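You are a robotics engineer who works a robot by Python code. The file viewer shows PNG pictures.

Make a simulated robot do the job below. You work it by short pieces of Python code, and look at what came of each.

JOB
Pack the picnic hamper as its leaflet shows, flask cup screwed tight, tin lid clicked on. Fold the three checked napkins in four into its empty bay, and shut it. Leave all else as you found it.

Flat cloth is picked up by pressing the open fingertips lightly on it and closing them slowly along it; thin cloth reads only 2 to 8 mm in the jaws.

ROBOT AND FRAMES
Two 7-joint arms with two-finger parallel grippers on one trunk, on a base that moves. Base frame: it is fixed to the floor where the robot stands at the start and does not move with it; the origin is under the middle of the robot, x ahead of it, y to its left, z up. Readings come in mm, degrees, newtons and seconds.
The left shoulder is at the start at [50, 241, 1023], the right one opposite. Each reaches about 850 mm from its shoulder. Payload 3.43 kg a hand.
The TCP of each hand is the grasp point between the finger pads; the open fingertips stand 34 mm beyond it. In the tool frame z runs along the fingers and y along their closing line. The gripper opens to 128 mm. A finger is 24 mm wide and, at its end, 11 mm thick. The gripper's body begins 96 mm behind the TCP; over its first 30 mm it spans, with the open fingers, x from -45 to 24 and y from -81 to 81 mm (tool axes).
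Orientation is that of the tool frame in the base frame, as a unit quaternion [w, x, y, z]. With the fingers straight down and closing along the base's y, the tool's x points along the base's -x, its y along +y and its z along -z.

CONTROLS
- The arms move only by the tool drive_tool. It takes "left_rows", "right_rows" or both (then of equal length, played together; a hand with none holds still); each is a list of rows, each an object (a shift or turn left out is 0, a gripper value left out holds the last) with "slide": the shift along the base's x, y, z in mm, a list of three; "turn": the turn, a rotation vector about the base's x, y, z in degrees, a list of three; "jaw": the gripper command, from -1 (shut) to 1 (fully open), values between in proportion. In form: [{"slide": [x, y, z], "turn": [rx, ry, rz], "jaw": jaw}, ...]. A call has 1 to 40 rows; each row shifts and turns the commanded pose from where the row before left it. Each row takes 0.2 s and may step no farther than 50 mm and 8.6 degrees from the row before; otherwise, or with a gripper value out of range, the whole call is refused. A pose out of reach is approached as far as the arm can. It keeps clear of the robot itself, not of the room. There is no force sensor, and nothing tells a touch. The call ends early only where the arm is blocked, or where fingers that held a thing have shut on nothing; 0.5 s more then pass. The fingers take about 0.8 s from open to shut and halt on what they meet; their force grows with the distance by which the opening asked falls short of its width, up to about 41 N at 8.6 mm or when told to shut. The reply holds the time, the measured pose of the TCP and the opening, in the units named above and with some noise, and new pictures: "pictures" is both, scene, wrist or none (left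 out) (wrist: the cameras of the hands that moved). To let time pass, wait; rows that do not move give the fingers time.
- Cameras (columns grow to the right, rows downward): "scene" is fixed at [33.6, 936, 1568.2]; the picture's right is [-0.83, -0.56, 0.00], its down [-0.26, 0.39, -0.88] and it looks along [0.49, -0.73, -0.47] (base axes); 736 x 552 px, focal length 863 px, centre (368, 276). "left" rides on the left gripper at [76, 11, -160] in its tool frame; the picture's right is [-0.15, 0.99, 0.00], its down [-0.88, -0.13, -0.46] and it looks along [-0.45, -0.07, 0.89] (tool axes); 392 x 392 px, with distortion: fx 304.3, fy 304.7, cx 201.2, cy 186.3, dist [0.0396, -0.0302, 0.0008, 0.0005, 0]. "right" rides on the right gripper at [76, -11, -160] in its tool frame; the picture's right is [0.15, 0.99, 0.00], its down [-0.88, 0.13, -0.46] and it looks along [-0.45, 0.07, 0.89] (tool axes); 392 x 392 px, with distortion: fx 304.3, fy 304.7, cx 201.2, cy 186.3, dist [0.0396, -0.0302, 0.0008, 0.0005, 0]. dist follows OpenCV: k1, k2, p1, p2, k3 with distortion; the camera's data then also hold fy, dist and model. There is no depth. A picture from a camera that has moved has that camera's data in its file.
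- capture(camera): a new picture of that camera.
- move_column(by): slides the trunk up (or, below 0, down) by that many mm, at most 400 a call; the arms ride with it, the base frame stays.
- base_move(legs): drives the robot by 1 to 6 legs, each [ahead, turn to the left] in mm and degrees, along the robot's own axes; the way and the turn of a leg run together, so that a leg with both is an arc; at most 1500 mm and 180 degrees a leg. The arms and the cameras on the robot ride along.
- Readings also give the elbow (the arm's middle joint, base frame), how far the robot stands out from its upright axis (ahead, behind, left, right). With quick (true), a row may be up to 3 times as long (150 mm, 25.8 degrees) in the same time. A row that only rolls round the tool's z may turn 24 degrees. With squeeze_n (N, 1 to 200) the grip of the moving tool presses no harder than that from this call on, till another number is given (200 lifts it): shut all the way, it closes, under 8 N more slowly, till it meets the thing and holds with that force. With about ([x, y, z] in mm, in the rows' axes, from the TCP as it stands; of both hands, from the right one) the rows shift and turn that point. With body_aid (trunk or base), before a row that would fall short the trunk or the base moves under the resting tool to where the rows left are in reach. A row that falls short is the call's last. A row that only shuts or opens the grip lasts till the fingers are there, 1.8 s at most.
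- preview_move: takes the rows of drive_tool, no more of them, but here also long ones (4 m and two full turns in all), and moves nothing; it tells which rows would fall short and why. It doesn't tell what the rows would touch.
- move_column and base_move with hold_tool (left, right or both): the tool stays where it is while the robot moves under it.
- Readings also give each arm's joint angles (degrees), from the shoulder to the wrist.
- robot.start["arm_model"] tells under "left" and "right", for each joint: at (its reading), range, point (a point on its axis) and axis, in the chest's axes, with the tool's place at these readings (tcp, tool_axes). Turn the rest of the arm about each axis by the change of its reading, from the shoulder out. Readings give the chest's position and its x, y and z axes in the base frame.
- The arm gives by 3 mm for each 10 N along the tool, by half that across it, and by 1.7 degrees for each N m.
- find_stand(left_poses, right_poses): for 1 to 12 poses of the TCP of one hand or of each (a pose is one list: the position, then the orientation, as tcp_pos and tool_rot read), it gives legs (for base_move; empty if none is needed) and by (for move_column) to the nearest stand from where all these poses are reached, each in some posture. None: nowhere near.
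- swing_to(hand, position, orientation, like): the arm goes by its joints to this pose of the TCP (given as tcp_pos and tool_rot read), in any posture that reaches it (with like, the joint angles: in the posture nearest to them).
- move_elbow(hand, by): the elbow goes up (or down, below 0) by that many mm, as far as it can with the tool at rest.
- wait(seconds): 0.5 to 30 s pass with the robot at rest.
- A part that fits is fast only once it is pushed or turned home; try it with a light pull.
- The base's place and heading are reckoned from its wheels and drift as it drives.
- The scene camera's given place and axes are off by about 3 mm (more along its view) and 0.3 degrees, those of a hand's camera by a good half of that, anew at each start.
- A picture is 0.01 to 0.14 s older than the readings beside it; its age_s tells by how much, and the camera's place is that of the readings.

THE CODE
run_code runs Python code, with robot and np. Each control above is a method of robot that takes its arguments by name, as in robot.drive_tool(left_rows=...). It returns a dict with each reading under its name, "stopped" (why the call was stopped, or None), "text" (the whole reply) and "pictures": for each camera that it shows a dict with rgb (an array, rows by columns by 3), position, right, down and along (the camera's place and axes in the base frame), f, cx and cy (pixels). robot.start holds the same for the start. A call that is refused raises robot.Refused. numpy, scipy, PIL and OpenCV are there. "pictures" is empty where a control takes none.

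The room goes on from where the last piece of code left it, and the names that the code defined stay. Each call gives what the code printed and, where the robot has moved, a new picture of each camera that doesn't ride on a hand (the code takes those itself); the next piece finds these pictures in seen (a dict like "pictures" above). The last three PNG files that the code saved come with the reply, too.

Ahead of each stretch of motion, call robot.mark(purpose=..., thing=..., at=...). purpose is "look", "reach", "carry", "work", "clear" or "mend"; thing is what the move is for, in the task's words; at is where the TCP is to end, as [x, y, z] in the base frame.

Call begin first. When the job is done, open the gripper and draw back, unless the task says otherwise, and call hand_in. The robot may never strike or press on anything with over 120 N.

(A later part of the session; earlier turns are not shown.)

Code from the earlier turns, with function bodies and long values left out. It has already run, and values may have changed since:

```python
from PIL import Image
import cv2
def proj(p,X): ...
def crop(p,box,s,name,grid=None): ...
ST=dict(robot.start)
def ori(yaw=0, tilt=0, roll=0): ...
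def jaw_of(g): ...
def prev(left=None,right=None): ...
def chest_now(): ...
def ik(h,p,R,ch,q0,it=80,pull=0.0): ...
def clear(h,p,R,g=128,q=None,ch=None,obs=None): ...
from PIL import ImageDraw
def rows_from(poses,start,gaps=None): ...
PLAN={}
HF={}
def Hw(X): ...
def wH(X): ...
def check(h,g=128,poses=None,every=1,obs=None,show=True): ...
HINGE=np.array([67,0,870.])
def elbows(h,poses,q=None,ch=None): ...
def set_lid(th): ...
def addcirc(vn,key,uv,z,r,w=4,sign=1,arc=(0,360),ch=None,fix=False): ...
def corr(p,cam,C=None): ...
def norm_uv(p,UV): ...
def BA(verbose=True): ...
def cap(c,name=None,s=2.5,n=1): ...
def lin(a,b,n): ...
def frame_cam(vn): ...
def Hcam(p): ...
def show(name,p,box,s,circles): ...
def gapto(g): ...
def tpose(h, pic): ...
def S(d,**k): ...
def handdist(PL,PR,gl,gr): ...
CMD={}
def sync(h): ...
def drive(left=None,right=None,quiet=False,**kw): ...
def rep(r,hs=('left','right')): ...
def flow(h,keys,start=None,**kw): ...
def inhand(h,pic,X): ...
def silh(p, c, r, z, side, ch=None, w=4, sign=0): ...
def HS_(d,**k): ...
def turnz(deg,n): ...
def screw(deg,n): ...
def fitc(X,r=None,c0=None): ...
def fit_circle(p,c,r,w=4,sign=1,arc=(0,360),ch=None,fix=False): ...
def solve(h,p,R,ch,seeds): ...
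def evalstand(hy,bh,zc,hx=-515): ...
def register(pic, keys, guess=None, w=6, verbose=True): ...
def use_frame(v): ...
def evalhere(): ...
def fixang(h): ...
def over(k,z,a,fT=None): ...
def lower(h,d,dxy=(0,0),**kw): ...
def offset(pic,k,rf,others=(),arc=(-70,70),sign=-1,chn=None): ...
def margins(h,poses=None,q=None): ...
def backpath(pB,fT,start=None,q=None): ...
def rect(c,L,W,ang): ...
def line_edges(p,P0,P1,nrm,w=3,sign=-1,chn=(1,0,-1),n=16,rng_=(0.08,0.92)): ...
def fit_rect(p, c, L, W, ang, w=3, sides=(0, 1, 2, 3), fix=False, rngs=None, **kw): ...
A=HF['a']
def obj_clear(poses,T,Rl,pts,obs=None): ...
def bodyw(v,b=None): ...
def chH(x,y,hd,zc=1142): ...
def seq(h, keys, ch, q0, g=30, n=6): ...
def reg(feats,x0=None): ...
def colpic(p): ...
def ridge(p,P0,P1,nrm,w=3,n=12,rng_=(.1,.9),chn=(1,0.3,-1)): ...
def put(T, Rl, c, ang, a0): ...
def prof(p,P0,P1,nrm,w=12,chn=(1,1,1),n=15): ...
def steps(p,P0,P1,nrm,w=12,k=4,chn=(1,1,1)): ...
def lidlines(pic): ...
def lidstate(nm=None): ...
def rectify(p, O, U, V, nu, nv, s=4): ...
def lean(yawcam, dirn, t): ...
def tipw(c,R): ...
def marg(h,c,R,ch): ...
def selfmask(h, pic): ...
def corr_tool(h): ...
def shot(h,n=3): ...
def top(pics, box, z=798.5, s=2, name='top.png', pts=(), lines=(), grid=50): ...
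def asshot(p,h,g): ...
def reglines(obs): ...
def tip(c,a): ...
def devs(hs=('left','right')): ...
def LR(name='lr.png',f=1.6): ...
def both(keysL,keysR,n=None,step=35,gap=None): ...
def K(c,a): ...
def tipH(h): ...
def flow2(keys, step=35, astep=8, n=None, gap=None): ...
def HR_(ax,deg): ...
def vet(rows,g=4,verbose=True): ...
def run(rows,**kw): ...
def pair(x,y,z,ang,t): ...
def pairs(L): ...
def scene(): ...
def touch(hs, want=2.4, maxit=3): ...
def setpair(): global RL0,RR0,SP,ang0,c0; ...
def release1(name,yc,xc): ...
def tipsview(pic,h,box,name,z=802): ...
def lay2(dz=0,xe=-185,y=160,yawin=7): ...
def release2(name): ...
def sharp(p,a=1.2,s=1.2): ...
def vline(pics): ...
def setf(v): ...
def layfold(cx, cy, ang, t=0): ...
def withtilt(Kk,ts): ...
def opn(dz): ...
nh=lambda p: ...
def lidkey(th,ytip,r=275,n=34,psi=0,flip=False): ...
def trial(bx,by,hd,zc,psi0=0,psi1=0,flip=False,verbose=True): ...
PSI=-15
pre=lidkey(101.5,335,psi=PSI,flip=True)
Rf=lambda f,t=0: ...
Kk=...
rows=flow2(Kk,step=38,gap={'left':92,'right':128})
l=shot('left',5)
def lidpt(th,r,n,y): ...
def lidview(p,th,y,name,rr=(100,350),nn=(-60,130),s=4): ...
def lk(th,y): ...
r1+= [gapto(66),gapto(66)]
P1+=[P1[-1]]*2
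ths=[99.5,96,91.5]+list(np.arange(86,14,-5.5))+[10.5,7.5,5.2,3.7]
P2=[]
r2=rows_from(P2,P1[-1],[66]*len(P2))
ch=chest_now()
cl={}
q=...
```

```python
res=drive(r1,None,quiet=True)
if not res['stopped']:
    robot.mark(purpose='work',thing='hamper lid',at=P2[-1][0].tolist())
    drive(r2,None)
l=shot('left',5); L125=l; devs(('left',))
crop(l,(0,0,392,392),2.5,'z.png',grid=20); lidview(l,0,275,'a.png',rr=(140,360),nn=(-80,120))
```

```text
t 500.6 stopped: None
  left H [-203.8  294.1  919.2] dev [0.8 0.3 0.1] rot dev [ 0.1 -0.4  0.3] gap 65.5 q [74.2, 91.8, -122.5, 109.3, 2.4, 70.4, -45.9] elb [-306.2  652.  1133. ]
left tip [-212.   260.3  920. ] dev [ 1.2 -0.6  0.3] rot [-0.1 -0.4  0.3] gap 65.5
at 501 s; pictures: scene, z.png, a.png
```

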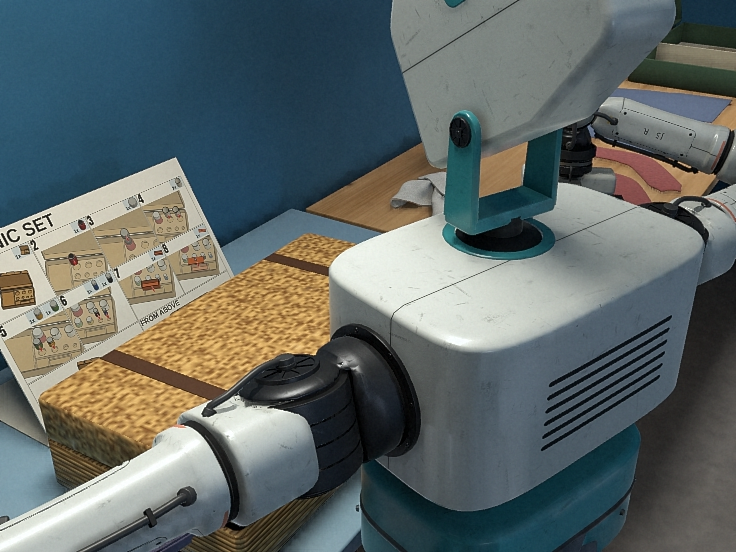

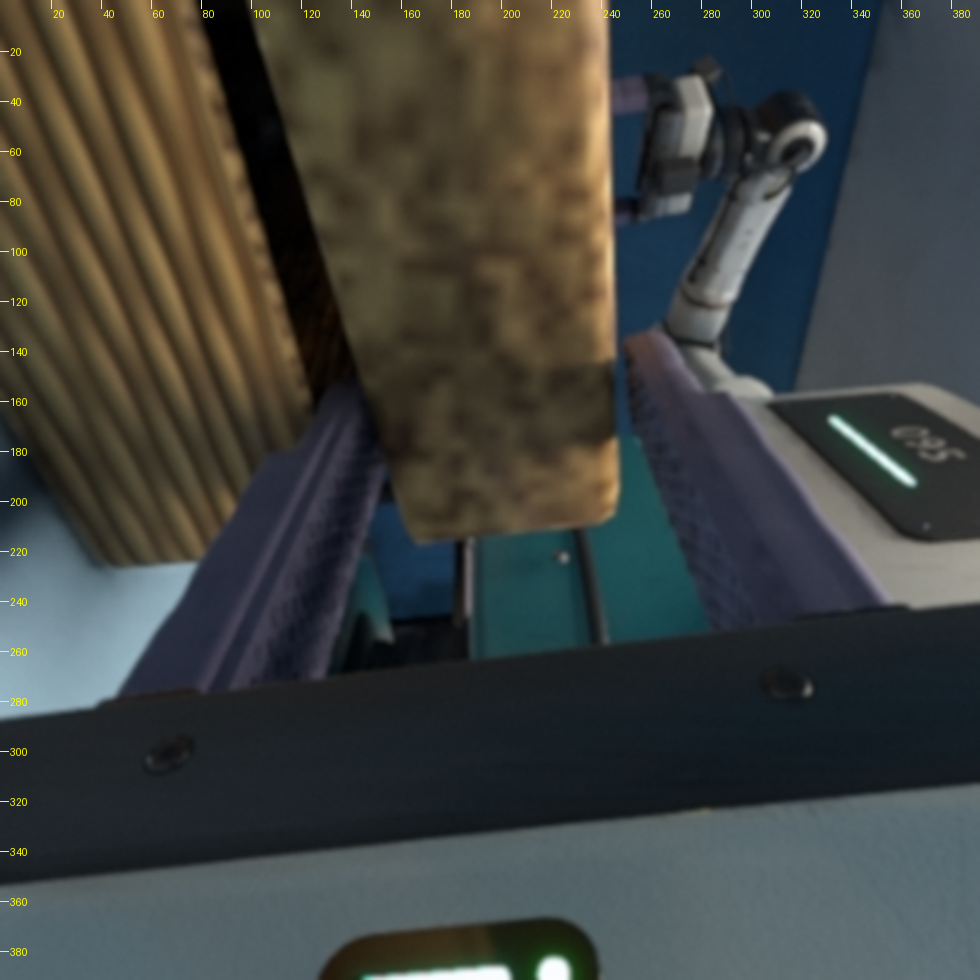

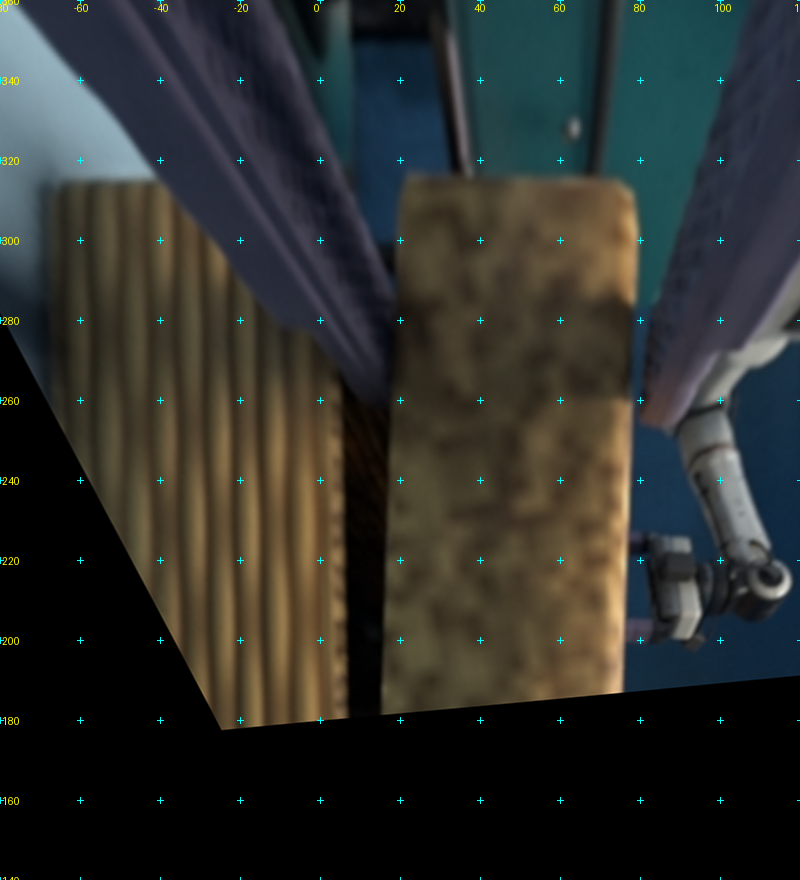

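```python
s=cap('scene',None,2,10); crop(s,(0,150,250,420),4.5,'z.png')
```

```text
at 501 s; pictures: z.png
```

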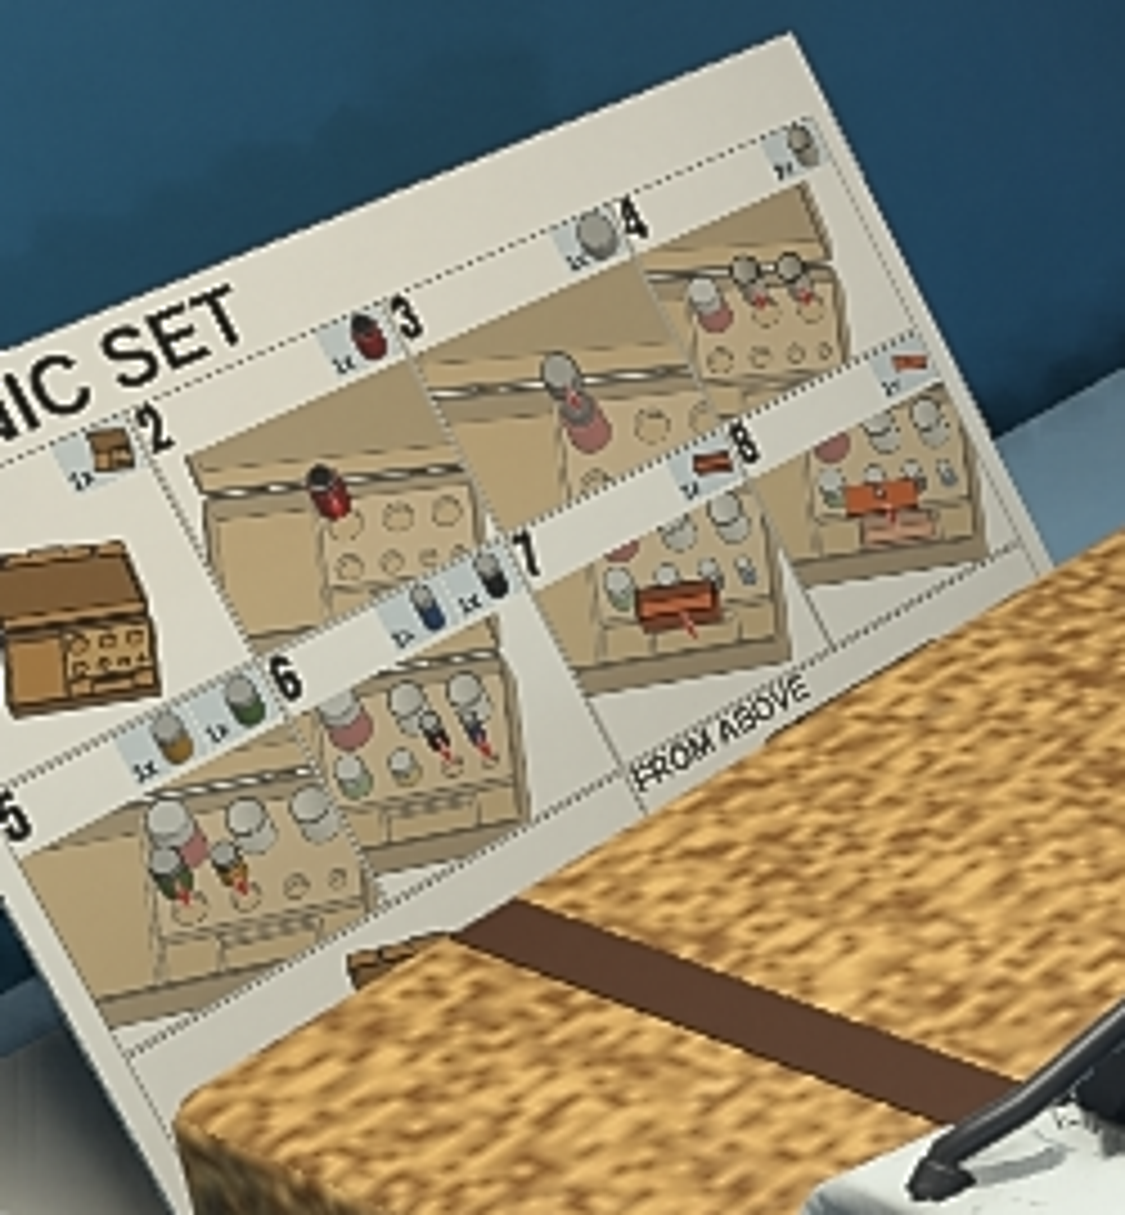

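```python
robot.mark(purpose='clear',thing='hamper lid',at=(CMD['left'][0]+HF['R']@[0,50,0]).tolist())
st=lambda y,z:dict(slide=(HF['R']@np.array([0,y,z],float)).tolist(),turn=[0,0,0])
drive([st(4,-1),st(4,-0.5),st(4,0),st(4,0),st(6,0),st(12,0),st(18,0)],None)
l=shot('left',6); L126=l
crop(l,(0,0,392,392),2.5,'z.png',grid=20); lidview(l,0,275,'a.png',rr=(140,360),nn=(-80,120))
```

```text
t 502.3 stopped: None
  left H [-204.4  346.8  917.7] dev [0.2 0.9 0.1] rot dev [ 0.1 -0.2  0.2] gap 65.8 q [72.6, 95.7, -121.5, 103.0, 0.2, 80.1, -45.4] elb [-326.   658.8 1139. ]
at 502 s; pictures: scene, z.png, a.png
```

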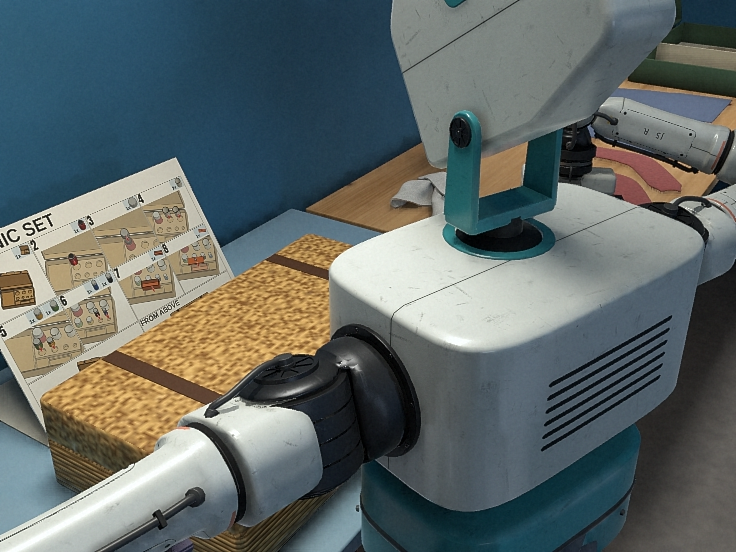

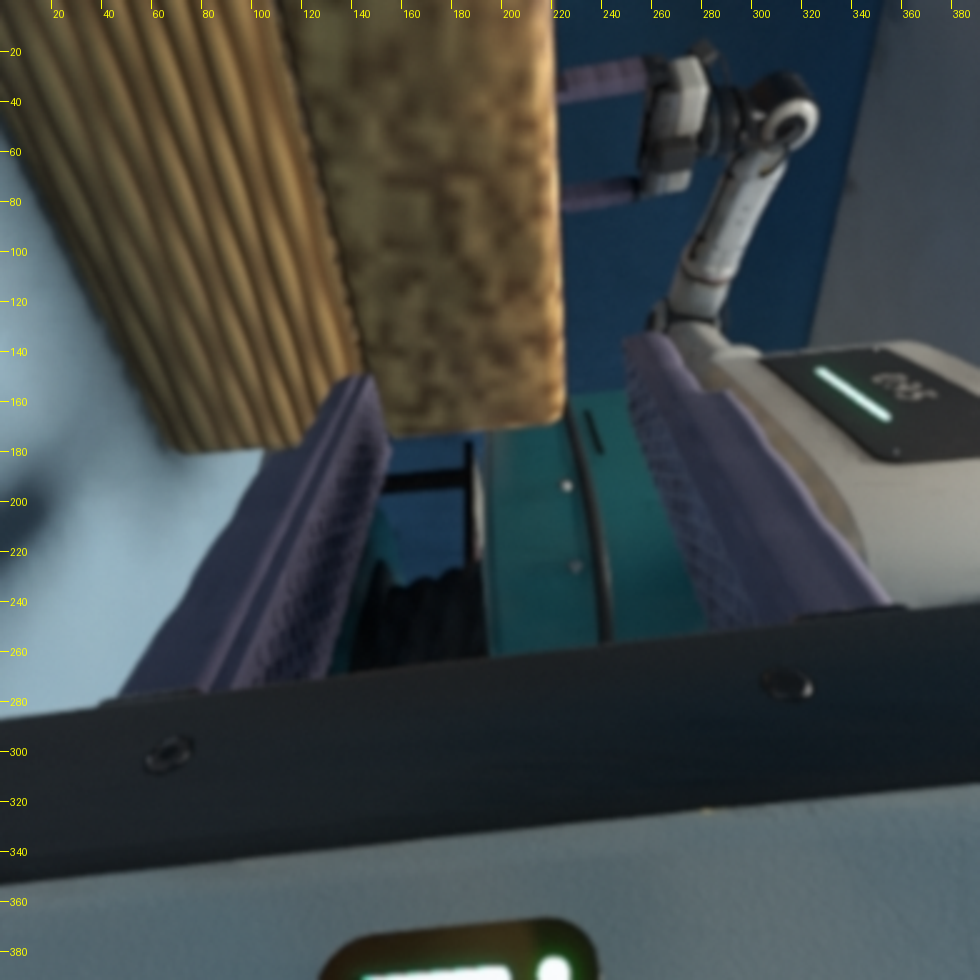

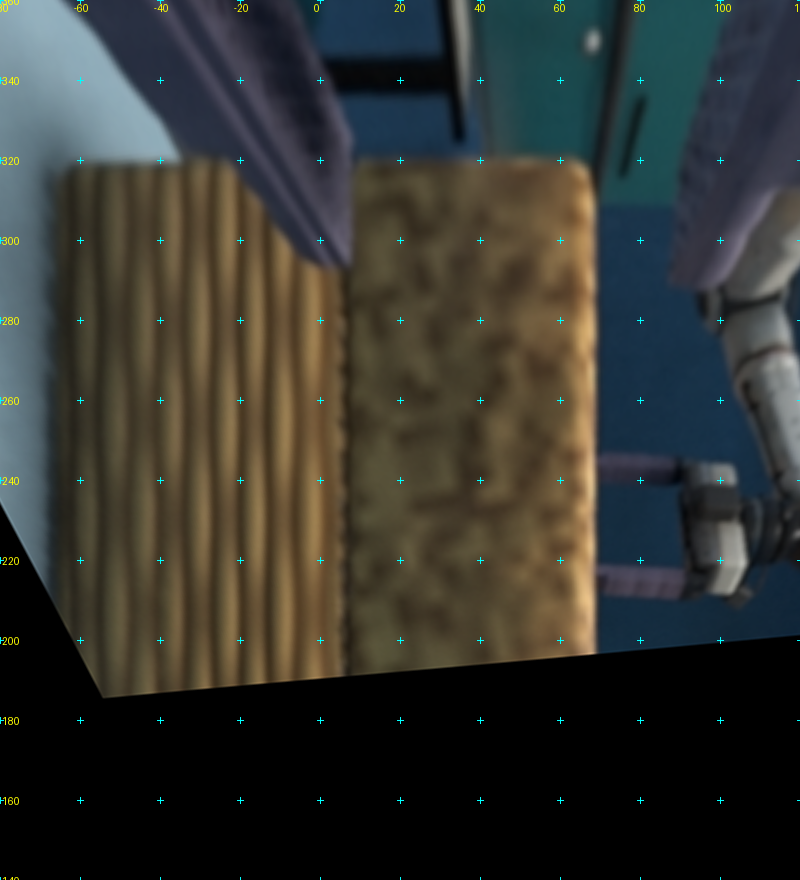

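```python
set_lid(0); R0=CMD['left'][1]
Kk={'left':[([-215,365,945],R0),([-220,440,985],HR_([1,0,0],25)@R0)]}
rows=flow2(Kk,step=30,gap=128); ok=vet(rows,128); print(margins('left'))
n=len(rows['left'])
for i,x in enumerate(rows['left']): x['jaw']=jaw_of(66+62*min(1,(i+1)/(n-1)))
if ok:
    robot.mark(purpose='clear',thing='hamper lid',at=PLAN['left'][-1][0].tolist())
    drive(rows['left'],None); l,r=LR('lr.png',2)
```

```text
left 6 {'table': (48, 0), 'lid': (60, 0), 'leftw': (60, 0)} margins 19 [ 73. 118. -92. 102. -22.  96. -12.] items 326
hands 626
every row is in reach
([27, 25, 22, 21, 20, 19], array([ 73.2, 118.3, -91.8, 102.4, -22.2,  95.8, -11.9]))
t 503.9 stopped: None
  left H [-211.   469.9  998.6] dev [ 0.3 -0.1  0.2] rot dev [ 0.5 -0.1  0.3] gap 128.0 q [72.9, 118.7, -91.3, 102.7, -22.4, 95.4, -11.7] elb [-438.8  665.4 1183. ]
at 504 s; pictures: scene, lr.png
```

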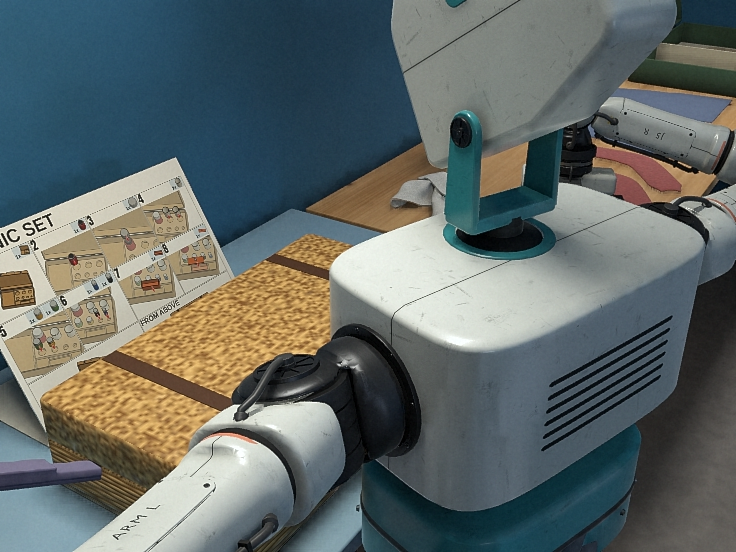

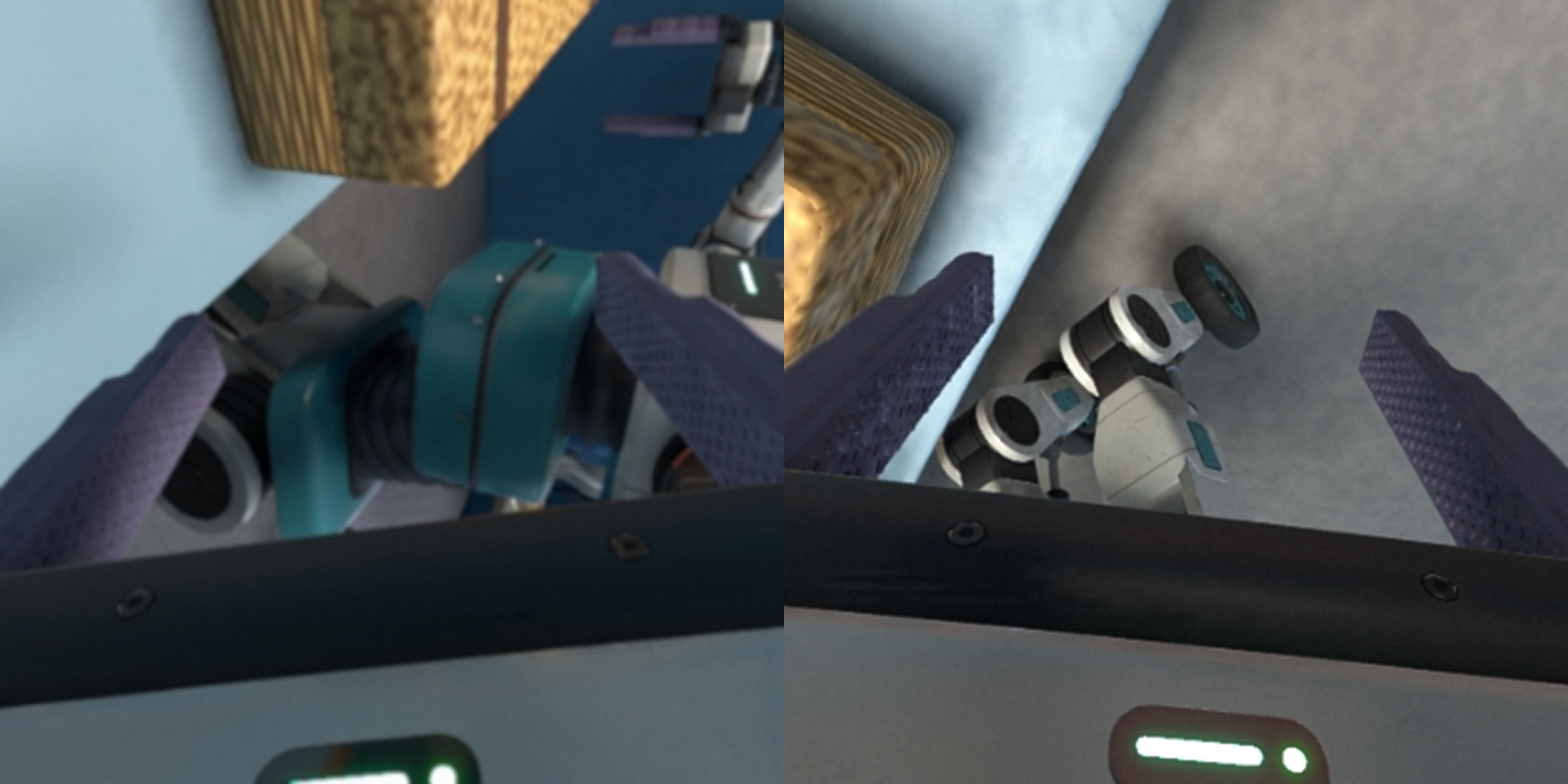

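```python
s=cap('scene',None,2,4); s0=robot.start['pictures']['scene']['rgb']
Image.fromarray(np.hstack([s0,s['rgb']])).save('cmp.png'); print(ST['left_finger_gap'],ST['right_finger_gap'])
```

```text
128.0 127.7
at 504 s; pictures: cmp.png
```

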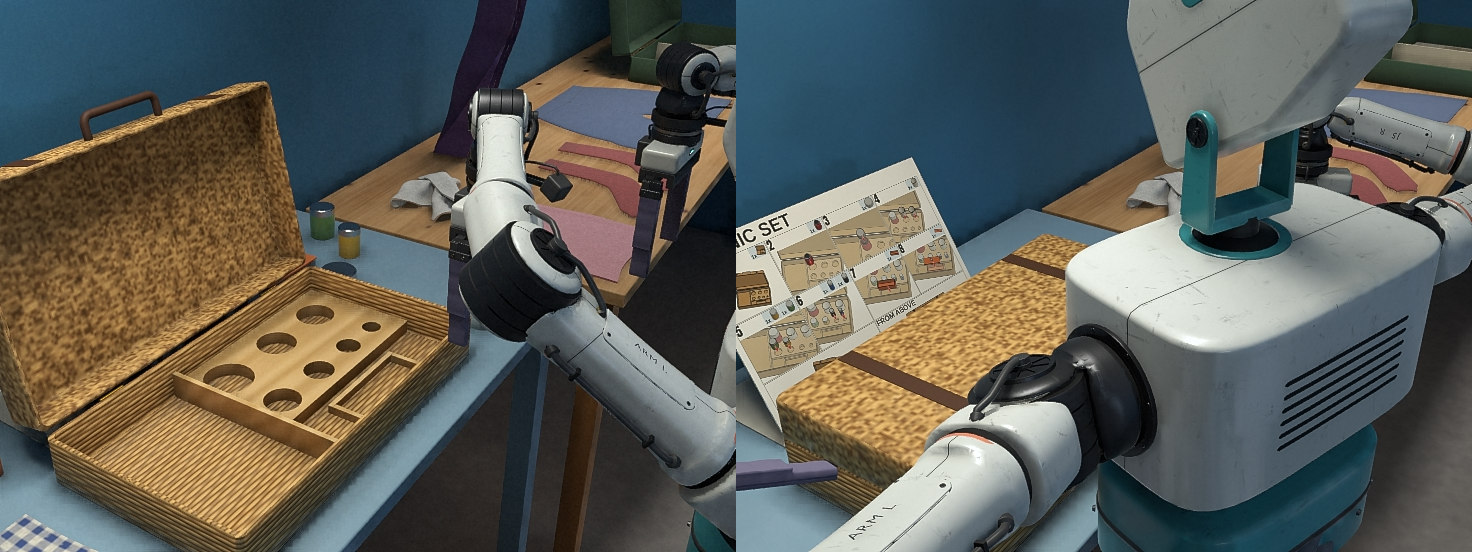

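Request:
hand_in()

```text
Handed in.
```

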